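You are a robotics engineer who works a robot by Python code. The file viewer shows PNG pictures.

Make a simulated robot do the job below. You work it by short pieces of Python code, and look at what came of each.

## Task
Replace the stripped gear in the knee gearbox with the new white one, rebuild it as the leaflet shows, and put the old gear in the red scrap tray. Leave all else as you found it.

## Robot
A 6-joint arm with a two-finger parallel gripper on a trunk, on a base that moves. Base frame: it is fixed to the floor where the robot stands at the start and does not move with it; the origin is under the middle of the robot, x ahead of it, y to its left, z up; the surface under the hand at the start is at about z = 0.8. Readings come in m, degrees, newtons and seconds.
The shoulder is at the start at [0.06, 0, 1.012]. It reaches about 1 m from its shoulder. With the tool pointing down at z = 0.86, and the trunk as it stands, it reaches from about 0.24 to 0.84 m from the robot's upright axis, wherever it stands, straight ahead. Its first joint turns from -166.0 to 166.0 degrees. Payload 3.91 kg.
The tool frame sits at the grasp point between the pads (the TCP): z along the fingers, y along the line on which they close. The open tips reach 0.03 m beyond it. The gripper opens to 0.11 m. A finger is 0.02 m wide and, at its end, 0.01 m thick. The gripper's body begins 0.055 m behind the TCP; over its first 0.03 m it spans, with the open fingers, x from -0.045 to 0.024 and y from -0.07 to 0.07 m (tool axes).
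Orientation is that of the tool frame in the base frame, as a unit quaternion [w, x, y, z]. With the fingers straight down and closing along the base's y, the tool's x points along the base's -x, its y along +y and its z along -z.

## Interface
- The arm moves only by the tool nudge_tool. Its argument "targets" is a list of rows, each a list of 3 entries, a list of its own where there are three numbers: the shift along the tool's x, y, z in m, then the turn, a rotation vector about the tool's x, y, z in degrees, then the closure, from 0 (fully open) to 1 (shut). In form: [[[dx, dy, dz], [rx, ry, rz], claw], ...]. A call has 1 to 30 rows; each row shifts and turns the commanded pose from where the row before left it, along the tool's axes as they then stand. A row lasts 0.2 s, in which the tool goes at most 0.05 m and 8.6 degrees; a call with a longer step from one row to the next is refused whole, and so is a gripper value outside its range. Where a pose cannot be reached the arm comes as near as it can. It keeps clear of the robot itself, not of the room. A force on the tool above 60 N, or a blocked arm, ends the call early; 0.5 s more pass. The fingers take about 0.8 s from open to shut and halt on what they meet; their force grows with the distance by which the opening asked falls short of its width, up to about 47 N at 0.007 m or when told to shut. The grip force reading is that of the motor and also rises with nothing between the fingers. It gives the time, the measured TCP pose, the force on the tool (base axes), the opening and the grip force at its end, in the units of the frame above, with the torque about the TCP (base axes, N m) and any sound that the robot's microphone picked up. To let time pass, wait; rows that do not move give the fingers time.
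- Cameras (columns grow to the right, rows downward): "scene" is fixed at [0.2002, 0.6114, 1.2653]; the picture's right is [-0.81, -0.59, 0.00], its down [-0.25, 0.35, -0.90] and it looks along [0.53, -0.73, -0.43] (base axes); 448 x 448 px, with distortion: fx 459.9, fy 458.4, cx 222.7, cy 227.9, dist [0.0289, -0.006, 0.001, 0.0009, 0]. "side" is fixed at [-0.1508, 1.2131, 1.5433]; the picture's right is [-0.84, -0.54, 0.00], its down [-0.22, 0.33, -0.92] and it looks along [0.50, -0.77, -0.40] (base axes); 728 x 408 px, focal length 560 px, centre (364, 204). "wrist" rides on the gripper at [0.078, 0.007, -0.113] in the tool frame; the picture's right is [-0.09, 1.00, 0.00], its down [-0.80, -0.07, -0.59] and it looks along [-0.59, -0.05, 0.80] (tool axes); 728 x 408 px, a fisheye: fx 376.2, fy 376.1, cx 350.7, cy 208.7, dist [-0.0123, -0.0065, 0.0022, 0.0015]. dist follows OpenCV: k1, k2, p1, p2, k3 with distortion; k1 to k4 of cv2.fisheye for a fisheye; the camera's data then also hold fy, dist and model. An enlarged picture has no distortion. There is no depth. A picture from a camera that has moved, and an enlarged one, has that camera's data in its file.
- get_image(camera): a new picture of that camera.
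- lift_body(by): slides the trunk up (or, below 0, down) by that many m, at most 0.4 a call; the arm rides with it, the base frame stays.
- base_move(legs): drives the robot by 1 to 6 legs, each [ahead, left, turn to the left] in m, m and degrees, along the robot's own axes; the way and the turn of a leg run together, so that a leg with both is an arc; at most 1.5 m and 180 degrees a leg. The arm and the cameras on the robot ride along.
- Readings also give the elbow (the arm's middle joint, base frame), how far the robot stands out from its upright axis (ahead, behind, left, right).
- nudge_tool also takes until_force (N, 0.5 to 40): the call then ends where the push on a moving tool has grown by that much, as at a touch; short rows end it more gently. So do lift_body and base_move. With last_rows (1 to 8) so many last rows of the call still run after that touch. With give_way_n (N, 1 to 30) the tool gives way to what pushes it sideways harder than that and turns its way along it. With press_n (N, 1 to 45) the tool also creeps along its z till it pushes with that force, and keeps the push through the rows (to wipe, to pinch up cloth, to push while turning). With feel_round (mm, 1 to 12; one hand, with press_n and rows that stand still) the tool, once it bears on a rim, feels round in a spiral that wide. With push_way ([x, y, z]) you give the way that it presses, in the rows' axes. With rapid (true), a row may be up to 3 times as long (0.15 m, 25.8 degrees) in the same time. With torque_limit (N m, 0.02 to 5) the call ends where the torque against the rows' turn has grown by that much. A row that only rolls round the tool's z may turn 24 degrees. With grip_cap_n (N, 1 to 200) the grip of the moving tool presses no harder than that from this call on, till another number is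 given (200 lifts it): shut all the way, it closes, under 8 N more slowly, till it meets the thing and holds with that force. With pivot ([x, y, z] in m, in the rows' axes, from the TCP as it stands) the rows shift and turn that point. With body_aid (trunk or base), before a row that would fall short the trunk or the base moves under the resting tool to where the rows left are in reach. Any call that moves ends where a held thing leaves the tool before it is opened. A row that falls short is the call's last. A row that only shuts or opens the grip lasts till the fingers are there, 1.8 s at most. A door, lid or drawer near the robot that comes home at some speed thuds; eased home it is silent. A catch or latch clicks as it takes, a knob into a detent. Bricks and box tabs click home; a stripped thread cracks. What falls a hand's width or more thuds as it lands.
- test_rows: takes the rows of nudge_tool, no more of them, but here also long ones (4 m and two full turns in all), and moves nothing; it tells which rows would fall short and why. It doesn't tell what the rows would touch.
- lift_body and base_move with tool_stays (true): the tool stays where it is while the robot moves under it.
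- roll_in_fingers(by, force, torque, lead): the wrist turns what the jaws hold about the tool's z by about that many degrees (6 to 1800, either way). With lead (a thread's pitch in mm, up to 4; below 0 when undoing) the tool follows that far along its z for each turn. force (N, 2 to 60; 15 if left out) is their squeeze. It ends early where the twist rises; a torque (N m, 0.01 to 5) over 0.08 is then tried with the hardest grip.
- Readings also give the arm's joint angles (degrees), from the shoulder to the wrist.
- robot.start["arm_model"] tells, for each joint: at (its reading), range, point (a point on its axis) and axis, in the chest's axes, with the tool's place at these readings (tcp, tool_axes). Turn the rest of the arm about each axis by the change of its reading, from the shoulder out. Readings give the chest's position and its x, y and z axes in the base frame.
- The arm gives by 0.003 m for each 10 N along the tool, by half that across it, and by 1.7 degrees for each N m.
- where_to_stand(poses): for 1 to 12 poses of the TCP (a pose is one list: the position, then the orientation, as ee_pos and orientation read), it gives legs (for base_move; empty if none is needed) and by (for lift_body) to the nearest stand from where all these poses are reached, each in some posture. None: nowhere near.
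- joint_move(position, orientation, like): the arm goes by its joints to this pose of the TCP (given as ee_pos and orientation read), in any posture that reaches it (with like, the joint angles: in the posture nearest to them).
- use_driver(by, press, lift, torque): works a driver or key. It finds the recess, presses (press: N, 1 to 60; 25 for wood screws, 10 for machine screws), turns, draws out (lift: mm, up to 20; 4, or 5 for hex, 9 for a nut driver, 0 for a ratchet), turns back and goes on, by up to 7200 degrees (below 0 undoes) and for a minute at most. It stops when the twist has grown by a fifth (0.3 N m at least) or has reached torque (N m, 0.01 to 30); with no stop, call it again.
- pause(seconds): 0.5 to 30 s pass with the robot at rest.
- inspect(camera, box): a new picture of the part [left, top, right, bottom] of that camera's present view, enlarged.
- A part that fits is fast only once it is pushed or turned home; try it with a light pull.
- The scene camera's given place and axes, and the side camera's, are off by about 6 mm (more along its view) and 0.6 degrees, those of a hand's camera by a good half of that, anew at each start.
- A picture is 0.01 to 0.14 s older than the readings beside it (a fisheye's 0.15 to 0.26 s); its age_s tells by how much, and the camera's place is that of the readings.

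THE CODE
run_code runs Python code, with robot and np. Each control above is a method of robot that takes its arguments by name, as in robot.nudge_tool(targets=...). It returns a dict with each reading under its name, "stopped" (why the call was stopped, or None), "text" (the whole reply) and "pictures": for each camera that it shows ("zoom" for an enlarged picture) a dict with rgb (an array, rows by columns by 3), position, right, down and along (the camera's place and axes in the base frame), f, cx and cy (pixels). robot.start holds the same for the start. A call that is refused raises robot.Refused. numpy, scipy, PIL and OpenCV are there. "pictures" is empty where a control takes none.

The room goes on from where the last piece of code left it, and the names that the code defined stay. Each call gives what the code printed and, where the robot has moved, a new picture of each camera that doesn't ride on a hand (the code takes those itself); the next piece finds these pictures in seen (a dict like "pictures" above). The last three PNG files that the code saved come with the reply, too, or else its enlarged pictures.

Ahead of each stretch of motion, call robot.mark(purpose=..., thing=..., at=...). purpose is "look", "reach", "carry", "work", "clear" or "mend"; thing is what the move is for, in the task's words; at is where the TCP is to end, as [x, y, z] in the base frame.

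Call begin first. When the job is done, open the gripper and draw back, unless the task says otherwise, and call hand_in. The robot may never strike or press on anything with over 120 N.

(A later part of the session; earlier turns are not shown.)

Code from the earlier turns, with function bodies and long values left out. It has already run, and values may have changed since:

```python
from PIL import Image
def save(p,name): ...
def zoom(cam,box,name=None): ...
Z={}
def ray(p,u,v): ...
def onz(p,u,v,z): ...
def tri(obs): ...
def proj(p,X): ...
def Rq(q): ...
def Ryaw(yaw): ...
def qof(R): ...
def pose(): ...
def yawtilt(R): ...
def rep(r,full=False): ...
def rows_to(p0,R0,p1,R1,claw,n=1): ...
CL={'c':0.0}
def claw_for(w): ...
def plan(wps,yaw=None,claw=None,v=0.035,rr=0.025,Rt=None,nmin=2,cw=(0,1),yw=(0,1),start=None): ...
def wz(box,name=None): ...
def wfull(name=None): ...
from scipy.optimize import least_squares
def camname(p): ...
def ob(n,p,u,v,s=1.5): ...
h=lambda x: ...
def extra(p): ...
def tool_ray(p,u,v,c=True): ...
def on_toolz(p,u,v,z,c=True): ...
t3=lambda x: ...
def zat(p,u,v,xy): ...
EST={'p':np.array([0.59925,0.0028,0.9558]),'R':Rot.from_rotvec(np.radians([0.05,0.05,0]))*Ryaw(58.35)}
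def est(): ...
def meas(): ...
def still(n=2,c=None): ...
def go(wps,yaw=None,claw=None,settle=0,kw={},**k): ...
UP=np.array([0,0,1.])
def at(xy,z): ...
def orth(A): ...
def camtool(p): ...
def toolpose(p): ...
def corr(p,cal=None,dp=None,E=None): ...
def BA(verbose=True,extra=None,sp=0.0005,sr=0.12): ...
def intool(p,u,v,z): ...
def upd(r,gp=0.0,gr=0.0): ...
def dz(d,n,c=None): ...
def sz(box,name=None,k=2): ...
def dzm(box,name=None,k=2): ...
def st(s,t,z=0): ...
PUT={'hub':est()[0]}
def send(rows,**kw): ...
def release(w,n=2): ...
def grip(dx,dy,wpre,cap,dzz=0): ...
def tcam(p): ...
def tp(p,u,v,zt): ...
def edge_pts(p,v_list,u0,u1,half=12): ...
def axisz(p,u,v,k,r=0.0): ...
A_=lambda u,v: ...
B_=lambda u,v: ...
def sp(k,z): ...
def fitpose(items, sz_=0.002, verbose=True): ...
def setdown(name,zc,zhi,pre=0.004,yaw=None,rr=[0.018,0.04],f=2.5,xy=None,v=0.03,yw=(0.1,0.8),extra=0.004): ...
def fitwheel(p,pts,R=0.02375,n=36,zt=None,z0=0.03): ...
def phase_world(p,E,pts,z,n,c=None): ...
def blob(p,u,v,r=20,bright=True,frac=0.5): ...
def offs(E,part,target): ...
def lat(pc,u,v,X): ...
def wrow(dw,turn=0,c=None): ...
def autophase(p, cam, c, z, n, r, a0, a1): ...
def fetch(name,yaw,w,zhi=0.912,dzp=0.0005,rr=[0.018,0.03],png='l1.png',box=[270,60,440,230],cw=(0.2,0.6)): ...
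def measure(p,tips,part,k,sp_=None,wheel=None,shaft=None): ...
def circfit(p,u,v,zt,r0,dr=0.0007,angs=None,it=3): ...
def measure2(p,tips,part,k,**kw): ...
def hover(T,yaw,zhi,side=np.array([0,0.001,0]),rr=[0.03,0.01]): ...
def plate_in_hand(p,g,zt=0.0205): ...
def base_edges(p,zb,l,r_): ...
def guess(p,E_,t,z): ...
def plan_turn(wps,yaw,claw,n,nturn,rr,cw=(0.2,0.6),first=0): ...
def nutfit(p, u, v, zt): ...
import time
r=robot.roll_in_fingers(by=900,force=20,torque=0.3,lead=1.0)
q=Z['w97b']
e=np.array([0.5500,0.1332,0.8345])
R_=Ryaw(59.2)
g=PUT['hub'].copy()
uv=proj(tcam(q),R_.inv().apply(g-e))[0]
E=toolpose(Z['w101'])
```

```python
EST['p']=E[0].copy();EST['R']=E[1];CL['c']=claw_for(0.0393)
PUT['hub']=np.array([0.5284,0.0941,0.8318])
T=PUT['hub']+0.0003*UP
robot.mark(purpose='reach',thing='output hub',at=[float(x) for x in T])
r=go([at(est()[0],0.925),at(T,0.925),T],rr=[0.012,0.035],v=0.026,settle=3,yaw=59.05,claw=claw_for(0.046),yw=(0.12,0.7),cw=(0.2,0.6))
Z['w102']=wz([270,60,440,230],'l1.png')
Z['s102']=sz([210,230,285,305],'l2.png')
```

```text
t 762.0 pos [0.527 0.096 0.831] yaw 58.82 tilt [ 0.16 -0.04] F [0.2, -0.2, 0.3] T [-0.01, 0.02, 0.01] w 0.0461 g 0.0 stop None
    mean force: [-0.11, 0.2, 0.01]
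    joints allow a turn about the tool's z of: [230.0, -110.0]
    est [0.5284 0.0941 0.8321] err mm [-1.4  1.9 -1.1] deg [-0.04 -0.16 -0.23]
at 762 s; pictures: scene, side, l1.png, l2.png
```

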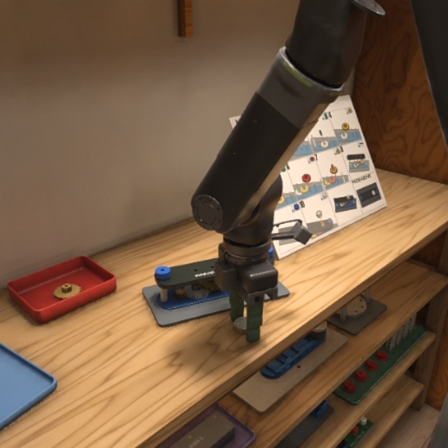

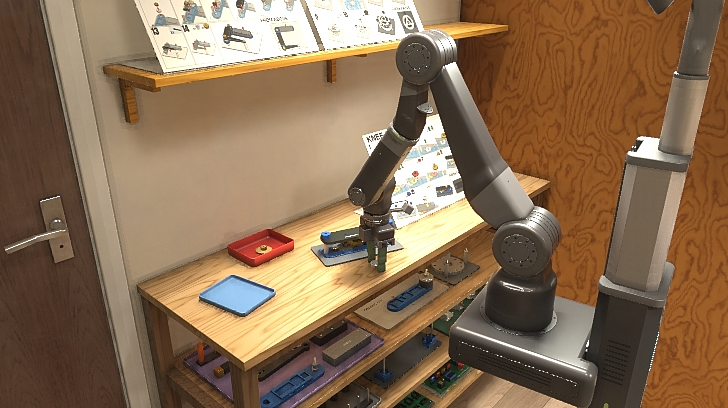

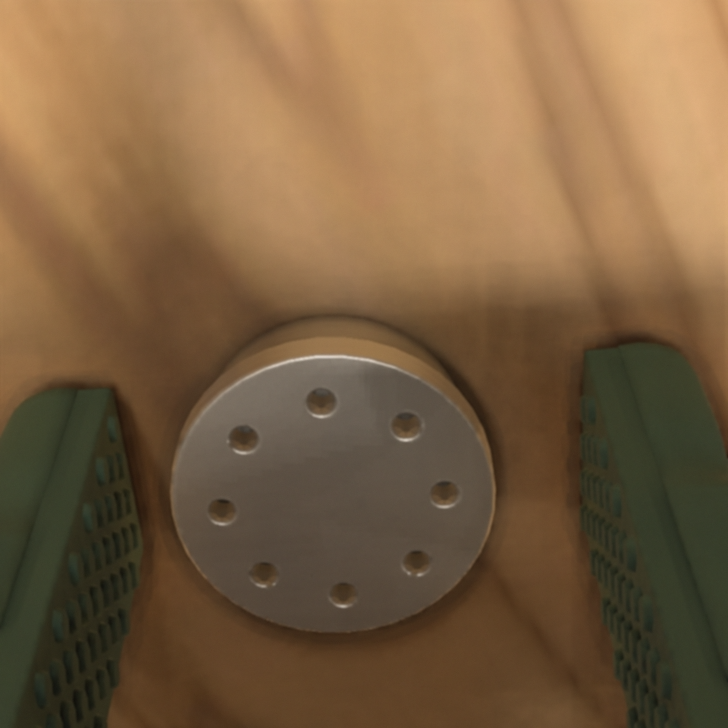

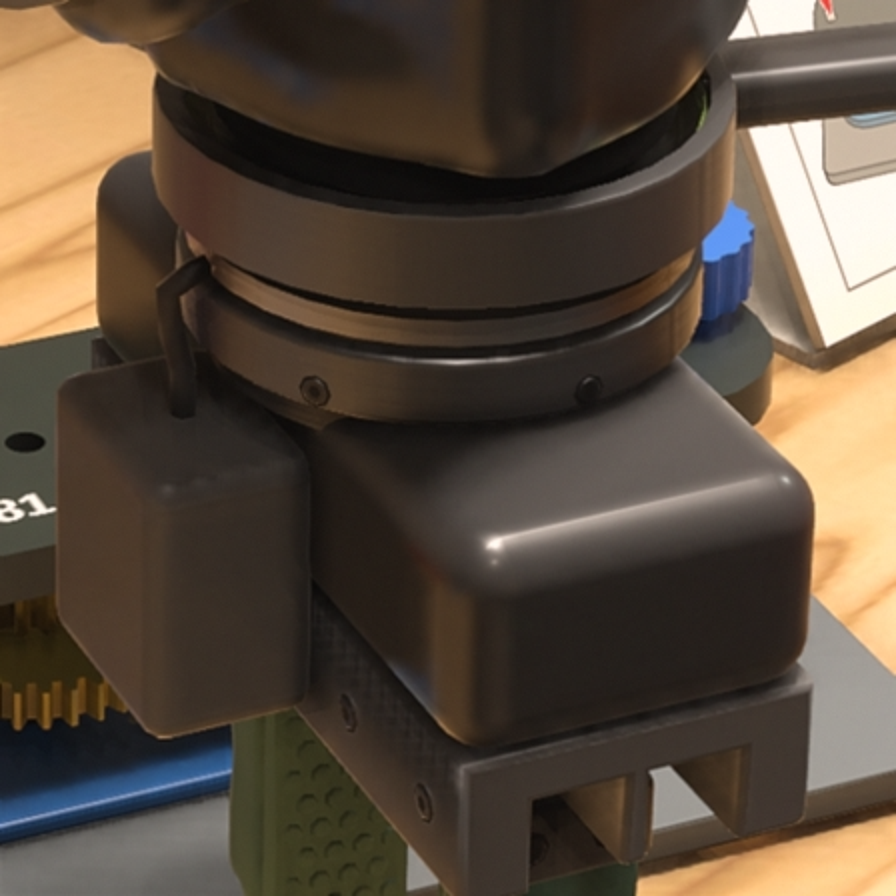

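```python
q=Z['w102'];print(toolpose(q)[0])
holes=[(321,403),(406,427),(445,494),(417,563),(343,595),(264,575),(222,512),(244,439)]
for zt in (0.0142,0.0147,0.0152,0.0157,0.0162):
    c,r_,er=circfit(q,333,500,zt,0.0154,dr=0.001,it=4)
    H=np.array([tp(q,u,v,zt) for u,v in holes]);hc=H.mean(0)
    print(zt,(c*1000).round(2),round(r_*1000,3),round(er,3),(hc*1000).round(2),np.linalg.norm(H-hc,axis=1).mean()*1000)
q=Z['w97b'];hs=[(336.5,149.5),(405.5,173),(437,240),(415,307.5),(356.5,338),(293,318),(258,257),(274,186)]
H=np.array([tp(q,u,v,0.0179) for u,v in hs]);hc=H.mean(0);print(np.linalg.norm(H-hc,axis=1).mean()*1000)
print(tp(Z['w102'],353,513,0.0152)*1000)
```

```text
[0.5277 0.0958 0.8314]
0.0142 [ 1.83 -2.03 14.2 ] 15.613 0.049 [ 1.74 -2.01 14.2 ] 10.844826032900063
0.0147 [ 1.53 -2.05 14.7 ] 15.676 0.056 [ 1.44 -2.05 14.7 ] 10.888491370736473
0.0152 [ 1.23 -2.09 15.2 ] 15.738 0.047 [ 1.14 -2.08 15.2 ] 10.93215670857288
0.0157 [ 0.93 -2.12 15.7 ] 15.807 0.052 [ 0.84 -2.11 15.7 ] 10.975822046409291
0.0162 [ 0.63 -2.17 16.2 ] 15.862 0.053 [ 0.54 -2.14 16.2 ] 11.019487384245704
10.799645181553256
[-0.1537 -0.2074 15.2   ]
at 762 s; pictures: none, as the robot has not moved
```

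```python
rows=[[[0.00043,-0.00063,0],[0,0,0],claw_for(w_)] for w_ in (0.043,0.040,0.038)]+[[[0,0,0],[0,0,0],1.0]]+still(2,1.0)
r=send(rows,grip_cap_n=40)
Z['w103']=wz([270,60,440,230],'l1.png')
q=Z['w103']
for zt in (0.0147,0.0152):
    c,r_,er=circfit(q,353,512,zt,0.0157,dr=0.0012,it=4);print(zt,(c*1000).round(2),round(r_*1000,3),round(er,3))
```

```text
t 764.0 pos [0.5271 0.0924 0.8312] yaw 59.08 tilt [-0.06  0.1 ] F [0.0, -0.3, -0.5] T [0.06, -0.01, 0.01] w 0.0304 g 37.0 stop None
    mean force: [0.36, 0.17, 0.65]
    joints allow a turn about the tool's z of: [230.0, -110.0]
    est [0.5294 0.092  0.8321] err mm [-2.26  0.38 -0.9 ] deg [0.1  0.06 0.03]
0.0147 [ 0.83 -0.09 14.7 ] 15.589 0.071
0.0152 [ 0.52 -0.09 15.2 ] 15.656 0.073
at 764 s; pictures: scene, side, l1.png
```

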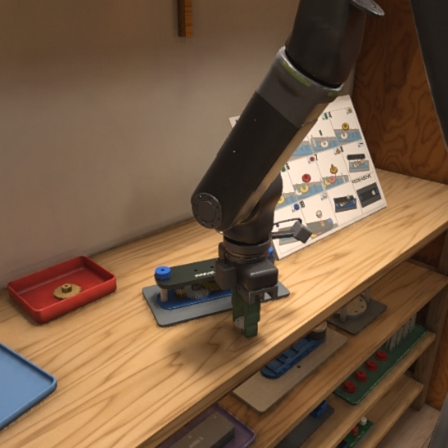

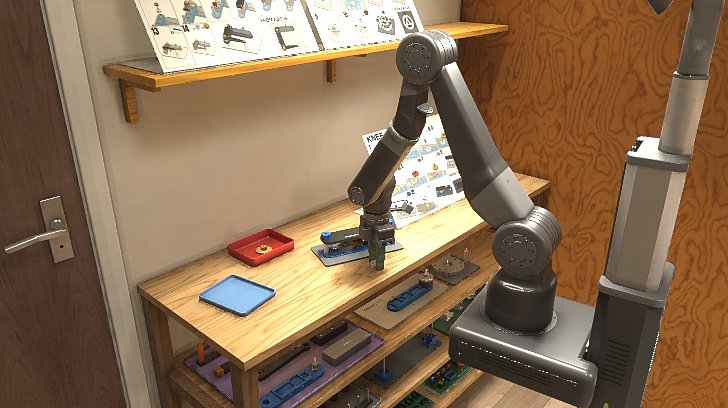

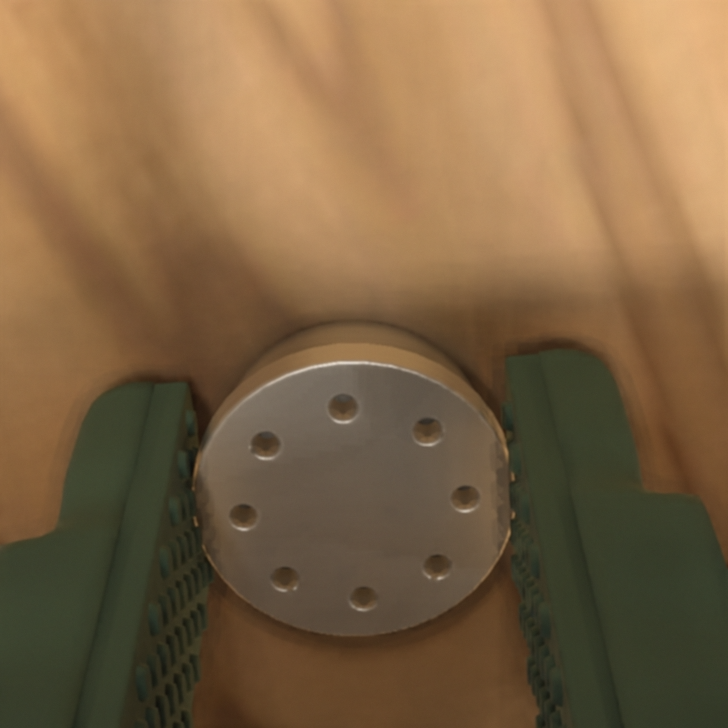

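```python
T=sp('4',0.906)
robot.mark(purpose='carry',thing='output hub',at=[float(x) for x in T])
r=hover(T,59.05,0.925)
Z['w104']=wz([255,40,455,240],'l1.png')
Z['s104']=sz([224,234,264,274],'l2.png')
Z['d104']=dzm([352,200,412,245],'l3.png')
```

```text
t 767.5 pos [ 0.5965 -0.0044  0.9061] yaw 59.18 tilt [0.2  0.11] F [0.0, 0.7, -0.4] T [0.01, 0.03, 0.0] w 0.0304 g 37.2 stop None
    mean force: [0.03, 0.04, -0.33]
    joints allow a turn about the tool's z of: [240.0, -100.0]
    est [ 0.5979 -0.0057  0.906 ] err mm [-1.39  1.26  0.1 ] deg [ 0.11 -0.2   0.13]
at 768 s; pictures: scene, side, l1.png, l2.png, l3.png
```

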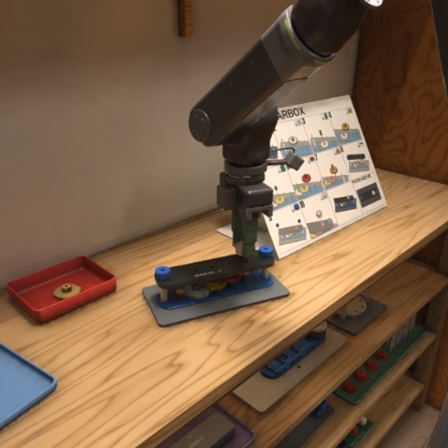

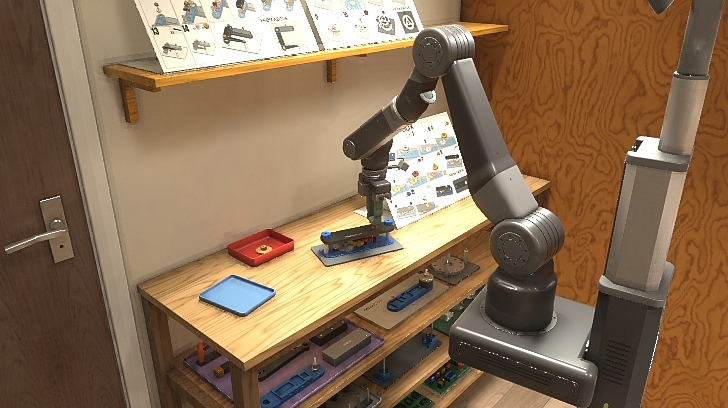

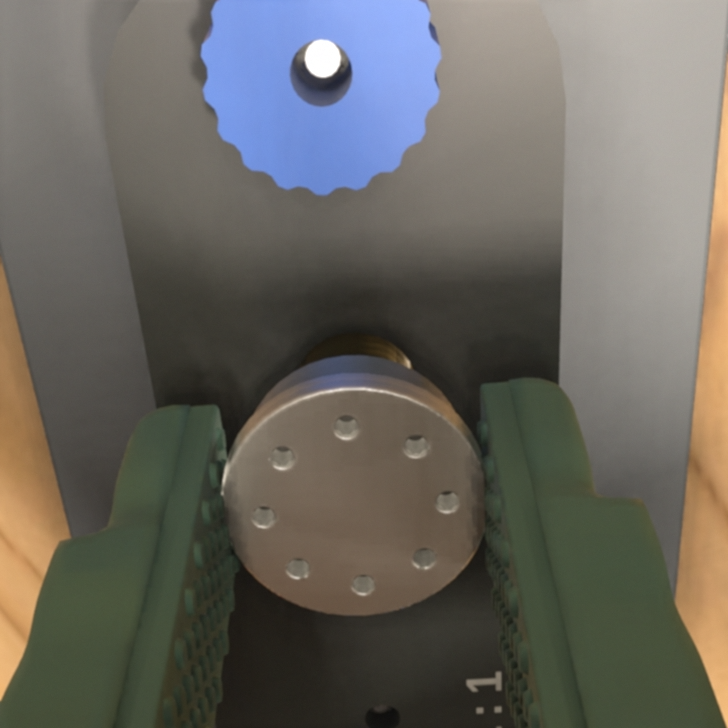

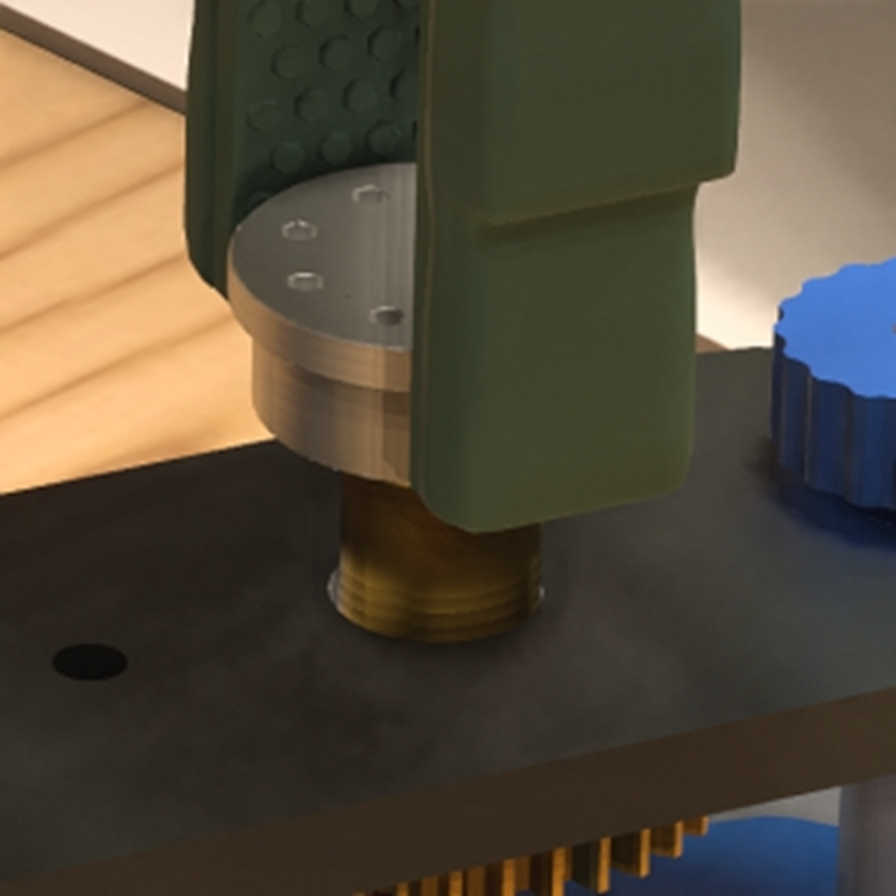

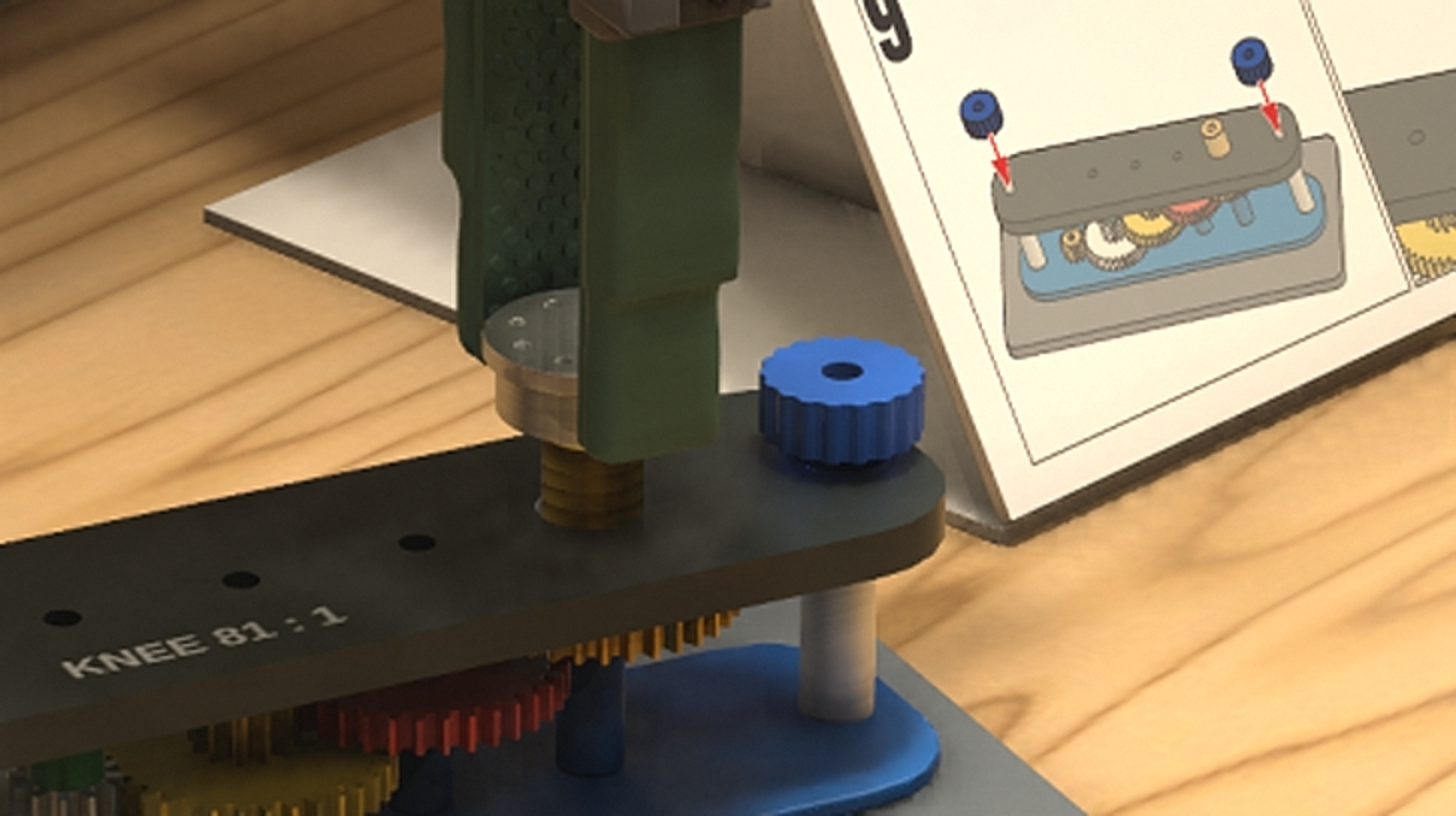

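```python
q=Z['w104'];print(toolpose(q)[0])
for zt in (0.0312,0.0317,0.0322):
    c,r_,er=circfit(q,321,75,zt,0.0033,dr=0.0005);print('nutB',zt,(c*1000).round(2),round(r_*1000,3),round(er,3),nutfit(q,321,75,zt).round(2))
for zt in (0.0453,0.0458,0.0463):
    c,r_,er=circfit(q,382,716,zt,0.003,dr=0.0005,angs=np.r_[np.arange(-120,120,4)]);print('hole2',zt,(c*1000).round(2),round(r_*1000,3),round(er,3))
holes=[(345.5,427.5),(415.5,446),(447,502),(424,558.5),(363,585),(298,568.5),(263.5,517),(283.5,458)]
for zt in (0.0147,0.0152):
    H=np.array([tp(q,u,v,zt) for u,v in holes]);hc=H.mean(0);print('hub',zt,hc*1000,np.linalg.norm(H-hc,axis=1).mean()*1000)
pc=corr(Z['s104']);X=sp('4',0.87)
for nm,u,v in [('shaft l',341,530),('shaft r',542.5,540),('flange l',228,268),('body l',251.5,385),('hole3',90,662)]:
    print(nm,lat(pc,h(u),h(v),X))
hs=[(370,194),(299,230),(305,281),(386,315)]
for zz in (0.8903,0.8908,0.8913):
    P=np.array([onz(pc,h(u),h(v),zz) for u,v in hs])
    s=least_squares(lambda x:(np.linalg.norm(P[:,:2]-x,axis=1)-0.0109)*1000,X[:2],x_scale=1e-3);print(zz,(s.x-X[:2])*1000,s.fun.round(2),(s.x-X[:2])@np.array([0.841,0.541])*1000)
```

```text
[ 0.5978 -0.005   0.9064]
nutB 0.0312 [45.24  0.09 31.2 ] 3.319 0.021 [44.37  0.03 12.03]
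nutB 0.0317 [45.12  0.07 31.7 ] 3.328 0.02 [44.23  0.01 12.06]
nutB 0.0322 [45.02  0.05 32.2 ] 3.343 0.02 [44.1  -0.02 12.09]
hole2 0.0453 [-58.49  -0.53  45.3 ] 2.867 0.042
hole2 0.0458 [-58.94  -0.54  45.8 ] 2.881 0.041
hole2 0.0463 [-59.38  -0.56  46.3 ] 2.892 0.046
hub 0.0147 [ 0.6735 -0.0682 14.7   ] 10.823987999772532
hub 0.0152 [ 0.3694 -0.0928 15.2   ] 10.86739466435579
shaft l (7.732014457576156, array([0.8351, 0.5501]))
shaft r (-8.309256305074582, array([0.8472, 0.5313]))
flange l (16.941038012853806, array([0.828 , 0.5608]))
body l (14.988212046406321, array([0.8295, 0.5585]))
hole3 (27.681020702285934, array([0.8195, 0.5731]))
0.8903 [0.4296 1.5888] [ 0.18 -0.1  -0.03  0.15] 1.22088695465309
0.8908 [-0.1113  2.3912] [ 0.17 -0.1  -0.03  0.15] 1.2000258536576338
0.8913 [-0.6523  3.1936] [ 0.17 -0.09 -0.02  0.14] 1.1791572910899328
at 768 s; pictures: none, as the robot has not moved
```

```python
q=wz([320,110,385,175]);Z['w104b']=q
img=Image.fromarray(q['rgb']);from PIL import ImageDraw
im=np.clip((q['rgb'].astype(float)/255)**0.6*255,0,255).astype(np.uint8);img=Image.fromarray(im);d=ImageDraw.Draw(img)
cam=tcam(q)
for (cx_,cy_,col) in [(0.0011,-0.0002,'red'),(0.002,-0.0002,'lime')]:
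    a=np.radians(np.arange(-70,71,10));uv=proj(cam,np.c_[cx_+0.008*np.cos(a),cy_+0.008*np.sin(a),np.full(len(a),0.0458)])
    for u,v in uv: d.ellipse([u-1.5,v-1.5,u+1.5,v+1.5],fill=col)
img.save('l1.png')
```

```text
at 768 s; pictures: l1.png
```

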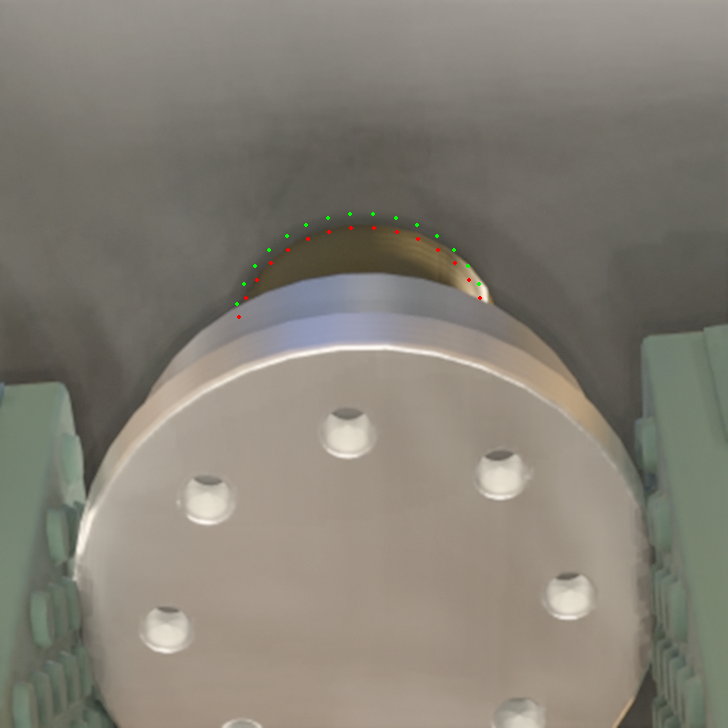

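```python
rows=[[[0.00026,0,0.0006],[0,0,0],1.0]]*5+[[[0,0,0.0009],[0,0,0],1.0]]*12
r=send(rows,until_force=5)
time.sleep(0.4)
Z['w105']=wz([255,40,455,240],'l1.png')
Z['s105']=sz([224,234,264,274],'l2.png')
print(toolpose(Z['w105'])[0])
```

```text
t 770.1 pos [ 0.5968 -0.0047  0.9013] yaw 59.18 tilt [0.1  0.06] F [-0.1, 0.7, -0.8] T [-0.04, -0.03, 0.01] w 0.0304 g 37.2 stop stopped in row 10: the force on the tool changed by as much as was asked; the commanded pose now lies on the row's line, as far along as the tool got
    joints allow a turn about the tool's z of: [240.0, -100.0]
    stopped in row 10: the force on the tool changed by as much as was asked; the commanded pose now lies on the row's line, as far along as the tool got
    est [ 0.5972 -0.0068  0.9013] err mm [-0.42  2.07  0.  ] deg [ 0.06 -0.1   0.13]
[ 0.5965 -0.0049  0.9019]
at 770 s; pictures: scene, side, l1.png, l2.png
```

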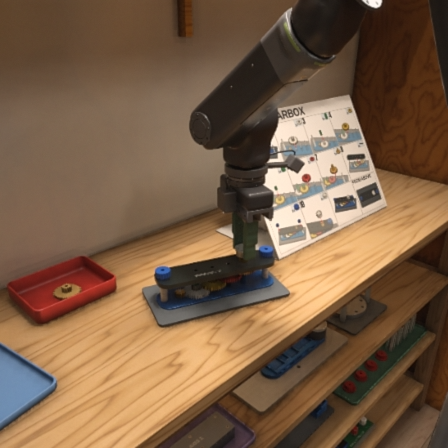

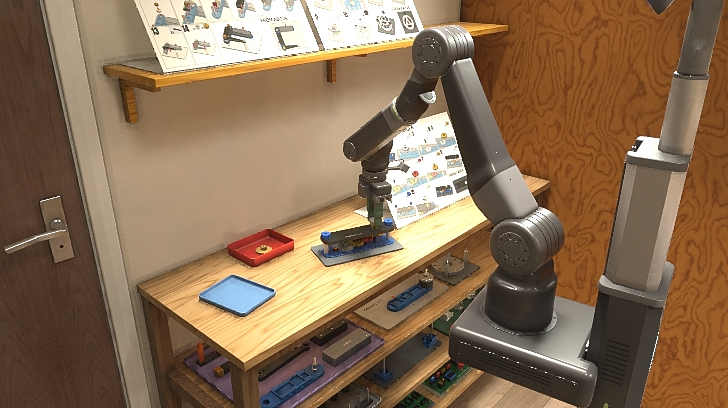

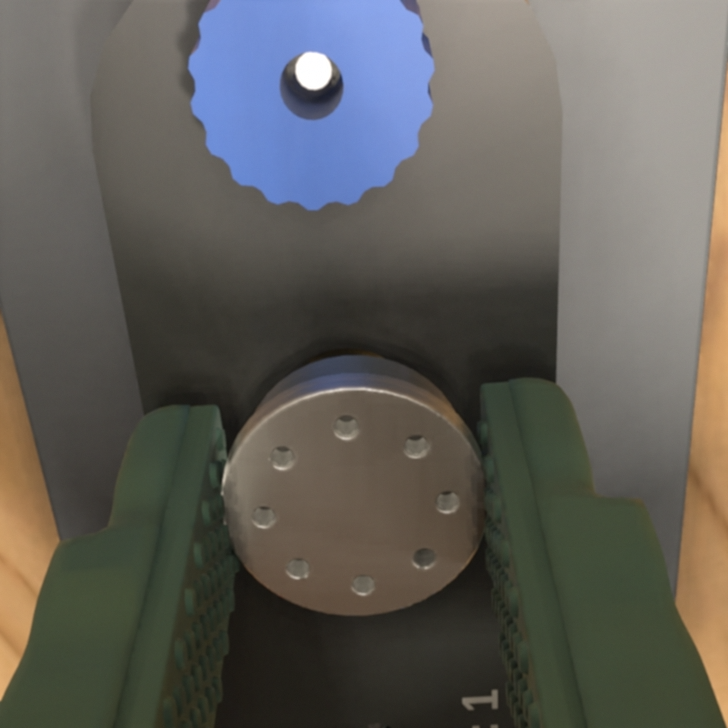

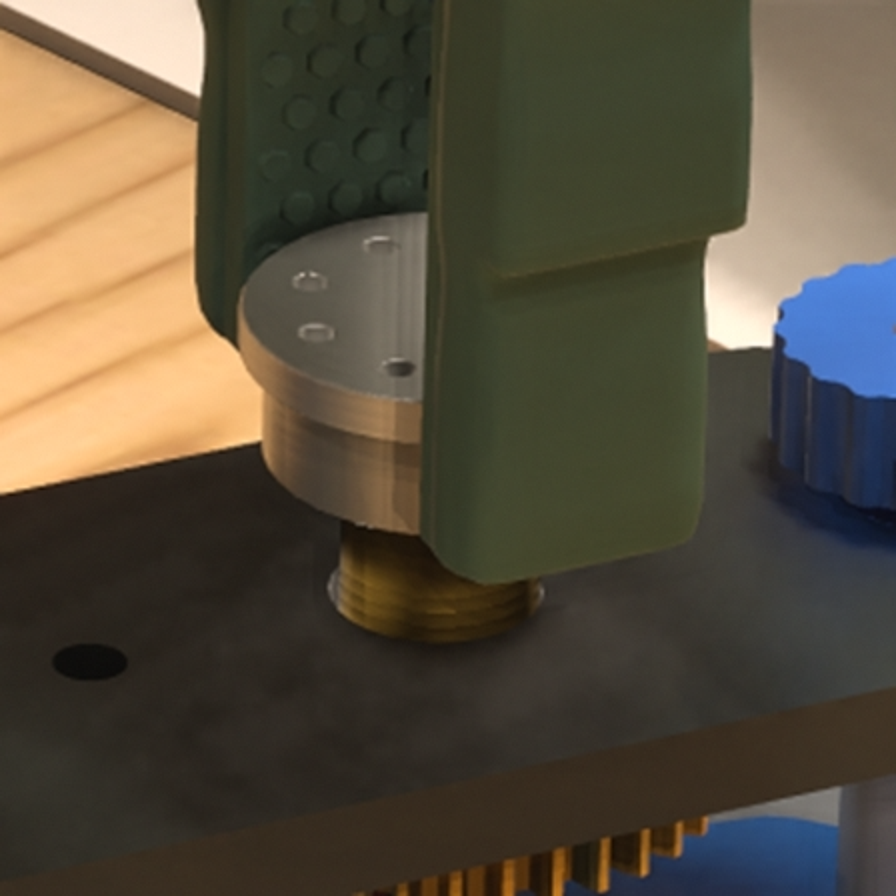

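```python
q=Z['w105']
for zt in (0.0267,0.0272,0.0277):
    c,r_,er=circfit(q,311.5,88,zt,0.0033,dr=0.0005);print('nutB',zt,(c*1000).round(2),round(r_*1000,3),round(er,3))
pc=corr(Z['s105']);X=sp('4',0.87)
for nm,u,v in [('shaft l',340.5,550),('flange l',238,318),('body l',261.5,435)]:
    print(nm,lat(pc,h(u),h(v),X))
hs=[(380,244),(309,281),(315.5,332),(397,367)]
for zz in (0.886,0.8865,0.887):
    P=np.array([onz(pc,h(u),h(v),zz) for u,v in hs])
    s=least_squares(lambda x:(np.linalg.norm(P[:,:2]-x,axis=1)-0.011)*1000,X[:2],x_scale=1e-3);print(zz,(s.x-X[:2])*1000,s.fun.round(2),(s.x-X[:2])@np.array([0.841,0.541])*1000)
```

```text
nutB 0.0267 [45.07 -0.84 26.7 ] 3.311 0.019
nutB 0.0272 [44.96 -0.86 27.2 ] 3.326 0.017
nutB 0.0277 [44.84 -0.88 27.7 ] 3.335 0.021
shaft l (7.746971078849042, array([0.8351, 0.5501]))
flange l (16.112454575314132, array([0.8286, 0.5598]))
body l (14.150577919607015, array([0.8301, 0.5576]))
0.886 [-0.5786  1.3433] [ 0.19 -0.1  -0.05  0.17] 0.24013965487934974
0.8865 [-1.112   2.1367] [ 0.18 -0.09 -0.04  0.16] 0.22072859373951148
0.887 [-1.6455  2.9301] [ 0.18 -0.09 -0.04  0.16] 0.20131083222243698
at 770 s; pictures: none, as the robot has not moved
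```

```python
rows=[[[0.00016,-0.00018,0.0001],[0,0,0],1.0]]*6+[[[0,0,0.0002],[0,0,0],1.0]]*2+[[[0,0,0.0008],[0,0,0],1.0]]*11
r=send(rows,until_force=7)
time.sleep(0.4)
Z['w106']=wz([255,40,455,240],'l1.png')
Z['s106']=sz([224,234,264,274],'l2.png')
print(toolpose(Z['w106'])[0])
```

```text
t 772.9 pos [ 0.5975 -0.0074  0.9019] yaw 59.18 tilt [0. 0.] F [-1.4, 1.8, 1.2] T [0.09, 0.01, 0.0] w 0.0304 g 37.3 stop stopped in row 11: the force on the tool changed by as much as was asked; the commanded pose now lies on the row's line, as far along as the tool got
    joints allow a turn about the tool's z of: [240.0, -100.0]
    stopped in row 11: the force on the tool changed by as much as was asked; the commanded pose now lies on the row's line, as far along as the tool got
    est [ 0.5976 -0.0082  0.9019] err mm [-0.15  0.75  0.  ] deg [-0.    0.    0.13]
[ 0.5968 -0.0071  0.9021]
at 773 s; pictures: scene, side, l1.png, l2.png
```

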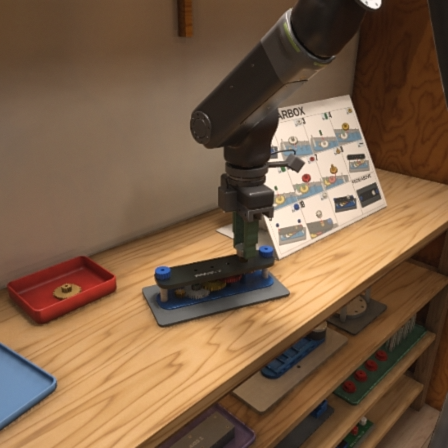

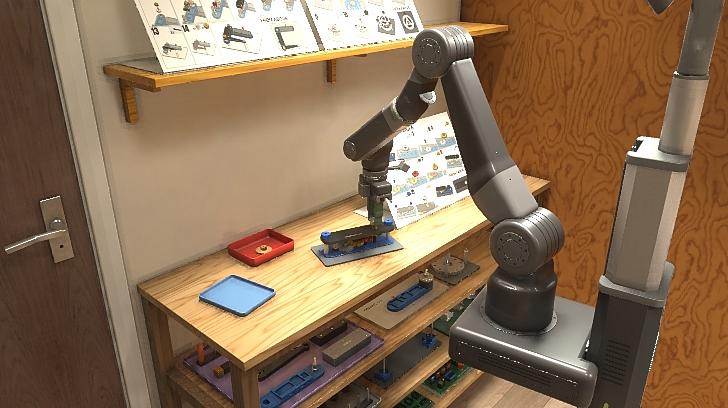

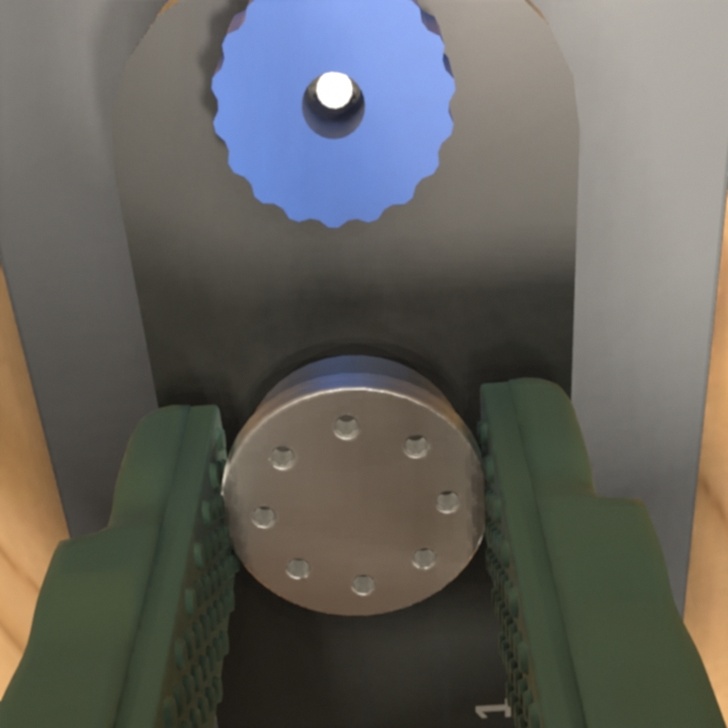

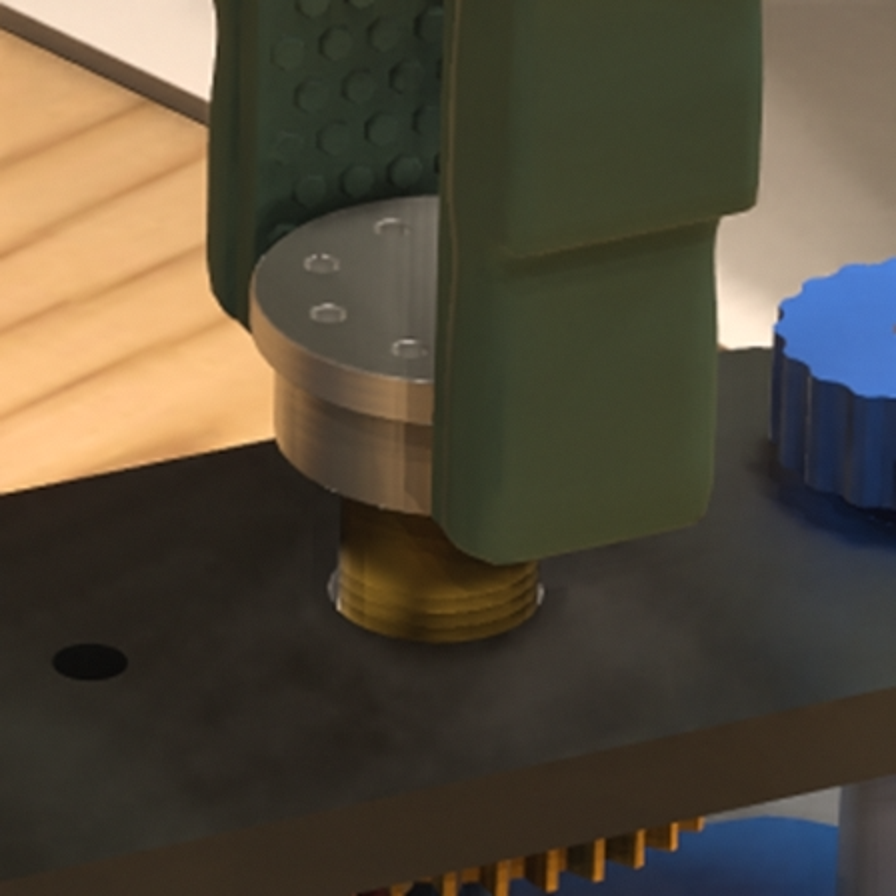

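```python
q=Z['w106']
for zt in (0.0272,0.0277):
    c,r_,er=circfit(q,333.5,108,zt,0.0033,dr=0.0005);print('nutB',zt,(c*1000).round(2),round(r_*1000,3),round(er,3))
pc=corr(Z['s106']);X=sp('4',0.87)
for nm,u,v in [('shaft l',340.5,550),('flange l',250,300),('body l',273.5,415)]:
    print(nm,lat(pc,h(u),h(v),X))
hs=[(391,226),(321.5,263),(328,313),(409,348.5)]
for zz in (0.8865,0.887,0.8875):
    P=np.array([onz(pc,h(u),h(v),zz) for u,v in hs])
    s=least_squares(lambda x:(np.linalg.norm(P[:,:2]-x,axis=1)-0.011)*1000,X[:2],x_scale=1e-3);print(zz,(s.x-X[:2])*1000,s.fun.round(2),(s.x-X[:2])@np.array([0.841,0.541])*1000)
# earlier pictures with the hub seated, at its removal
for k,v in Z.items():
    if 'ee' in v:
        e=toolpose(v)[0]
        if np.linalg.norm(e[:2]-X[:2])<0.004: print(k,e,v['rgb'].shape,v['f'])
```

```text
nutB 0.0272 [42.82  1.23 27.2 ] 3.323 0.023
nutB 0.0277 [42.7   1.21 27.7 ] 3.337 0.022
shaft l (7.746971078849042, array([0.8351, 0.5501]))
flange l (15.182157244244124, array([0.8293, 0.5588]))
body l (13.218893141523301, array([0.8309, 0.5565]))
0.8865 [-0.174  -1.0223] [ 0.23 -0.1  -0.07  0.22] -0.6993746314421025
0.887 [-0.7086 -0.2246] [ 0.22 -0.1  -0.07  0.21] -0.7174564852900998
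0.8875 [-1.2432  0.573 ] [ 0.21 -0.1  -0.07  0.2 ] -0.7355449293372893
w4 [ 0.5972 -0.0052  0.8927] (728, 728, 3) 1493.5
w5 [ 0.5984 -0.0076  0.8929] (728, 728, 3) 1493.5
w22 [ 0.5984 -0.0067  0.8795] (728, 728, 3) 1493.5
w23 [ 0.5976 -0.0068  0.8803] (728, 728, 3) 1493.5
w24 [ 0.5976 -0.0071  0.9107] (728, 728, 3) 1442.0
w80 [ 0.5989 -0.0055  0.8983] (728, 728, 3) 1168.9
w80b [ 0.5989 -0.0055  0.8983] (728, 728, 3) 1493.5
w80c [ 0.5989 -0.0055  0.8983] (728, 728, 3) 2223.0
w81 [ 0.5957 -0.0064  0.8937] (728, 728, 3) 1168.9
w81c [ 0.5957 -0.0064  0.8937] (728, 728, 3) 2223.0
w82 [ 0.5975 -0.0066  0.8885] (728, 728, 3) 1168.9
w83 [ 0.5958 -0.0067  0.8818] (728, 728, 3) 1493.5
w104 [ 0.5978 -0.005   0.9064] (728, 728, 3) 1237.2
w104b [ 0.5978 -0.005   0.9064] (728, 728, 3) 2715.7
w105 [ 0.5965 -0.0049  0.9019] (728, 728, 3) 1237.2
w106 [ 0.5968 -0.0071  0.9021] (728, 728, 3) 1237.2
at 773 s; pictures: none, as the robot has not moved
```

```python
Image.fromarray(np.hstack([Z['w4']['rgb'],Z['w5']['rgb']])).save('l1.png')
Z['w106b']=wz([270,60,440,230],'l2.png')
```

```text
at 773 s; pictures: l1.png, l2.png
```

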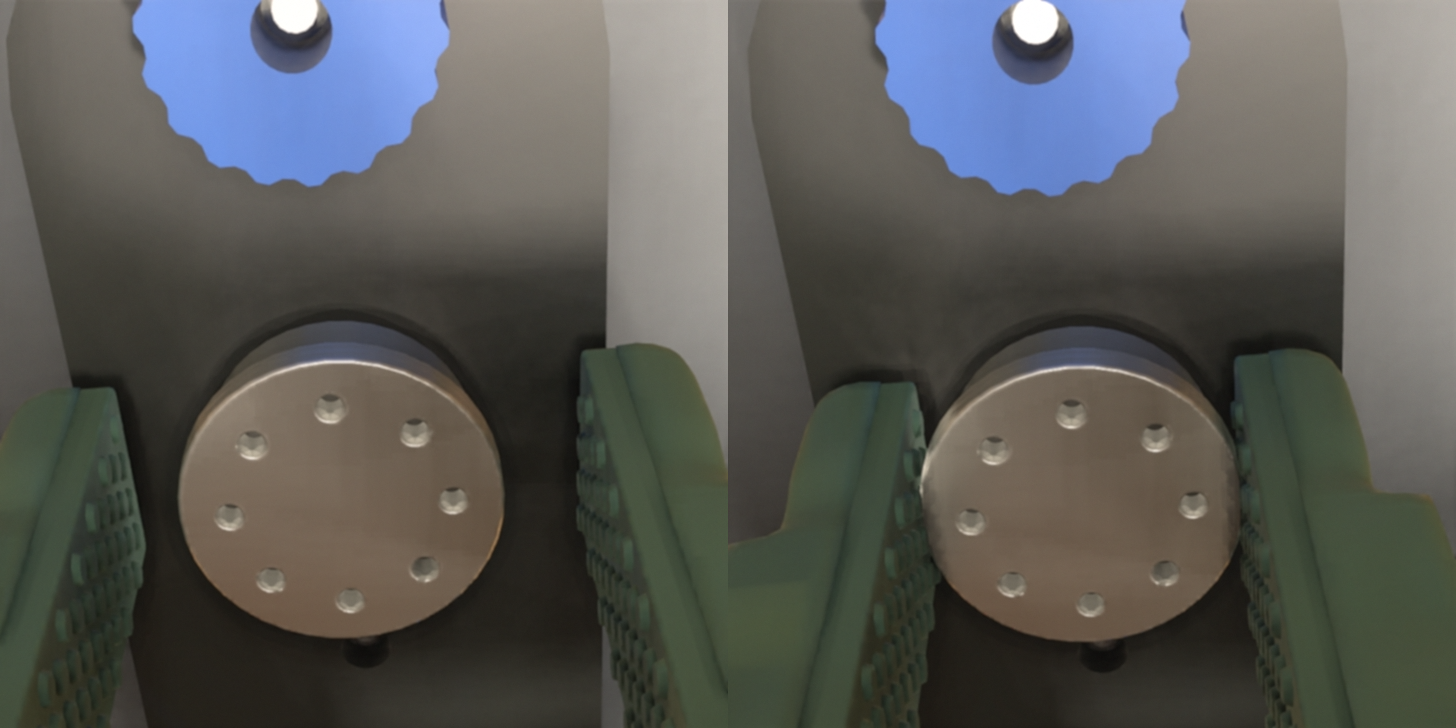

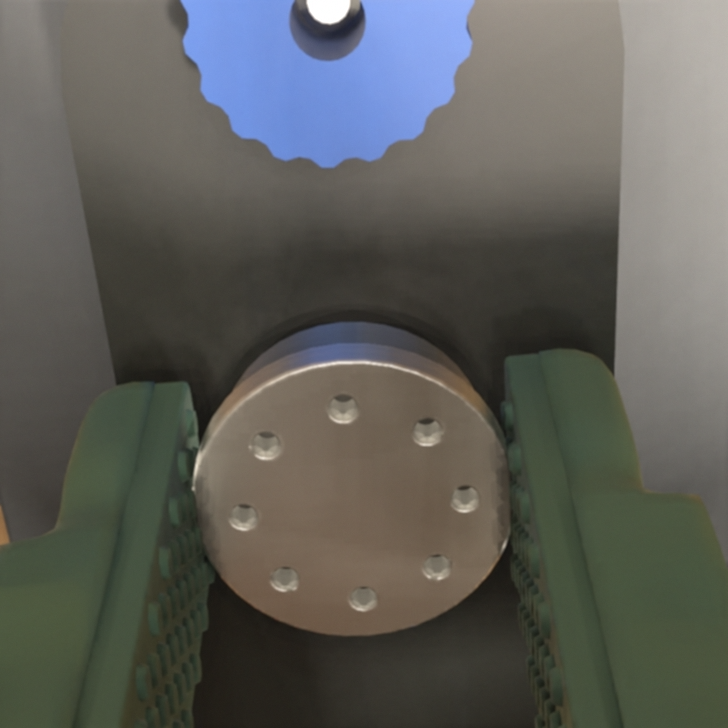

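```python
def hubc(q,hs,zt):
    H=np.array([tp(q,u,v,zt) for u,v in hs]);return H.mean(0)*1000,np.linalg.norm(H-H.mean(0),axis=1).mean()*1000
h5=[(1071-728,414),(1156-728,437),(1193-728,504),(1164-728,573),(1090-728,604),(1012-728,585),(971-728,522),(994-728,450)]
h6=[(343,409),(427.5,431.5),(465.5,499),(436.5,567.5),(362.5,599),(284.5,579.5),(243.5,517),(265.5,445)]
print(hubc(Z['w5'],h5,0.0152),hubc(Z['w106b'],h6,0.0152))
c,r_,er=circfit(Z['w5'],1033-728,41,0.0184,0.0033,dr=0.0005);print((c*1000).round(2),r_*1000,er)
print(yawtilt(toolpose(Z['w5'])[1]),yawtilt(toolpose(Z['w106'])[1]))
```

```text
(array([-0.186 , -0.1766, 15.2   ]), np.float64(10.942766513233908)) (array([ 0.4045, -0.1069, 15.2   ]), np.float64(10.90064189389164))
[43.48 -0.49 18.4 ] 3.3499000583062415 0.018032650248187836
(np.float64(58.90698623564415), array([0.0869, 0.0706])) (np.float64(59.127936582852755), array([0.0943, 0.0304]))
at 773 s; pictures: none, as the robot has not moved
```

```python
r=send([[[0,0,0.0004],[0,0,0],1.0]]*2)
rows=[wrow(np.array([-0.00008,0.00028,-0.00003]))]*5+[wrow(np.array([0,0.00025,-0.00003]))]*6
r=send(rows,until_force=5)
time.sleep(0.4)
Z['w107']=wz([255,40,455,240],'l1.png')
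Z['s107']=sz([224,234,264,274],'l2.png')
print(toolpose(Z['w107'])[0])
```

```text
t 773.5 pos [ 0.5975 -0.0073  0.9018] yaw 59.23 tilt [0.2  0.11] F [0.9, 2.3, 5.4] T [0.04, -0.06, -0.02] w 0.0304 g 37.1 stop None
    joints allow a turn about the tool's z of: [240.0, -100.0]
    est [ 0.5976 -0.0082  0.9011] err mm [-0.15  0.85  0.7 ] deg [ 0.11 -0.2   0.18]
t 776.0 pos [ 0.5973 -0.0054  0.902 ] yaw 59.08 tilt [ 0.06 -0.1 ] F [0.0, -0.7, 0.7] T [0.0, 0.0, -0.04] w 0.0304 g 37.5 stop None
    joints allow a turn about the tool's z of: [240.0, -100.0]
    est [ 0.5972 -0.0053  0.9008] err mm [ 0.05 -0.15  1.23] deg [-0.1  -0.06  0.03]
[ 0.5971 -0.005   0.9025]
at 776 s; pictures: scene, side, l1.png, l2.png
```

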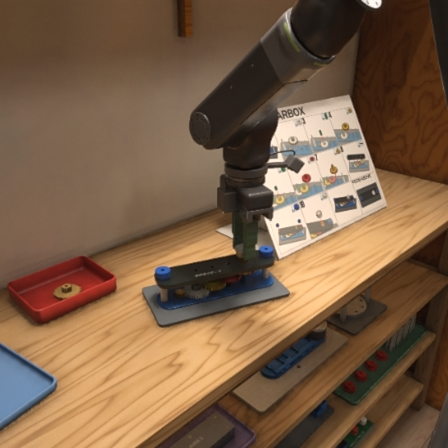

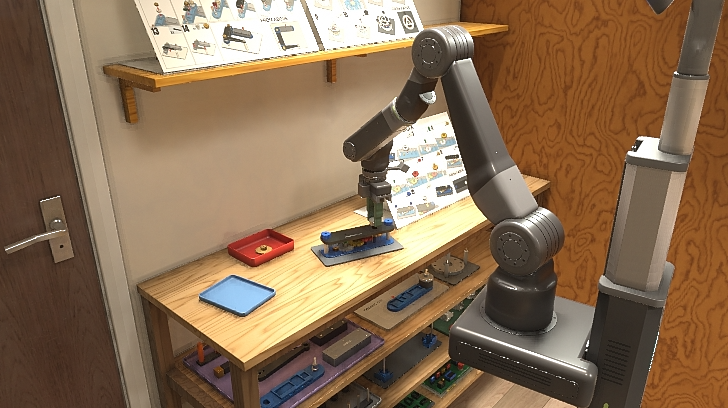

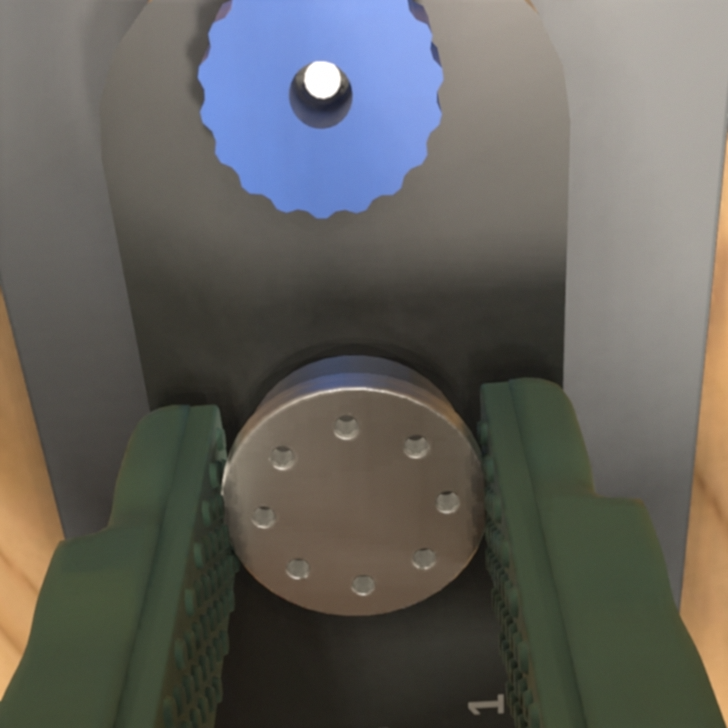

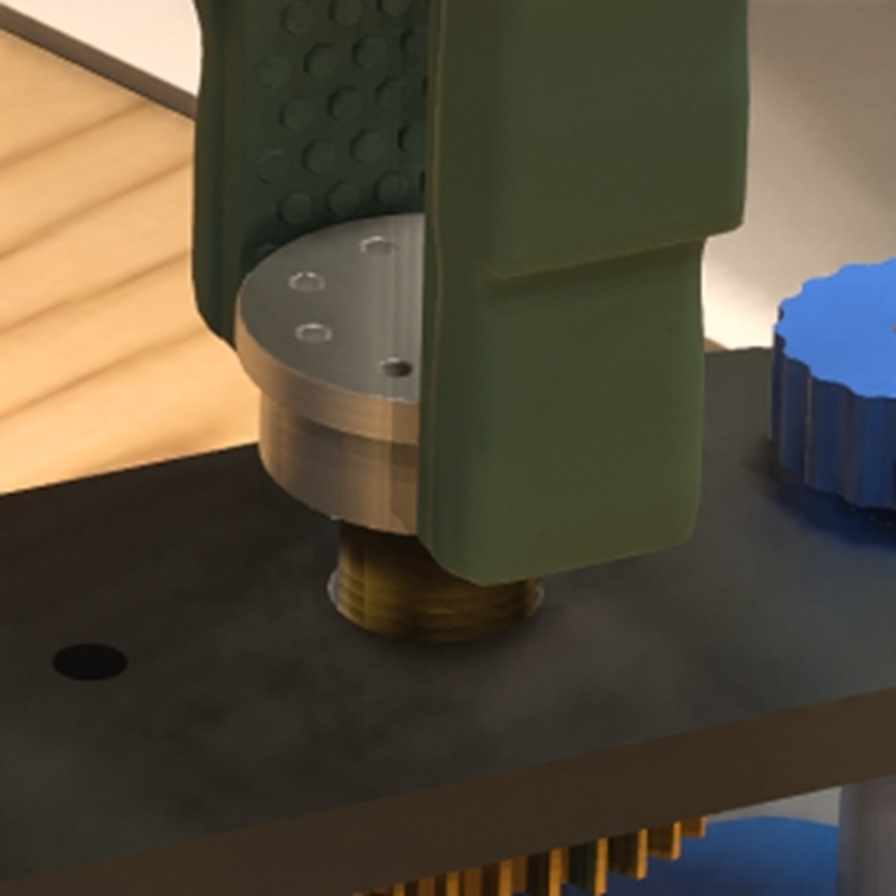

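```python
r=send([[[0,0,0.0008],[0,0,0],1.0]]*13,until_force=8)
time.sleep(0.4)
Z['w108']=wz([255,40,455,240],'l1.png')
Z['s108']=sz([224,234,264,274],'l2.png')
print(toolpose(Z['w108'])[0])
```

```text
t 777.5 pos [ 0.5959 -0.005   0.9013] yaw 59.08 tilt [ 0.06 -0.1 ] F [1.0, 0.0, 0.4] T [0.0, 0.03, 0.02] w 0.0304 g 37.3 stop stopped in row 5: the force on the tool changed by as much as was asked; the commanded pose now lies on the row's line, as far along as the tool got
    joints allow a turn about the tool's z of: [240.0, -100.0]
    stopped in row 5: the force on the tool changed by as much as was asked; the commanded pose now lies on the row's line, as far along as the tool got
    est [ 0.5972 -0.0053  0.9013] err mm [-1.35  0.25  0.  ] deg [-0.1  -0.06  0.03]
[ 0.5964 -0.0048  0.9019]
at 777 s; pictures: scene, side, l1.png, l2.png
```

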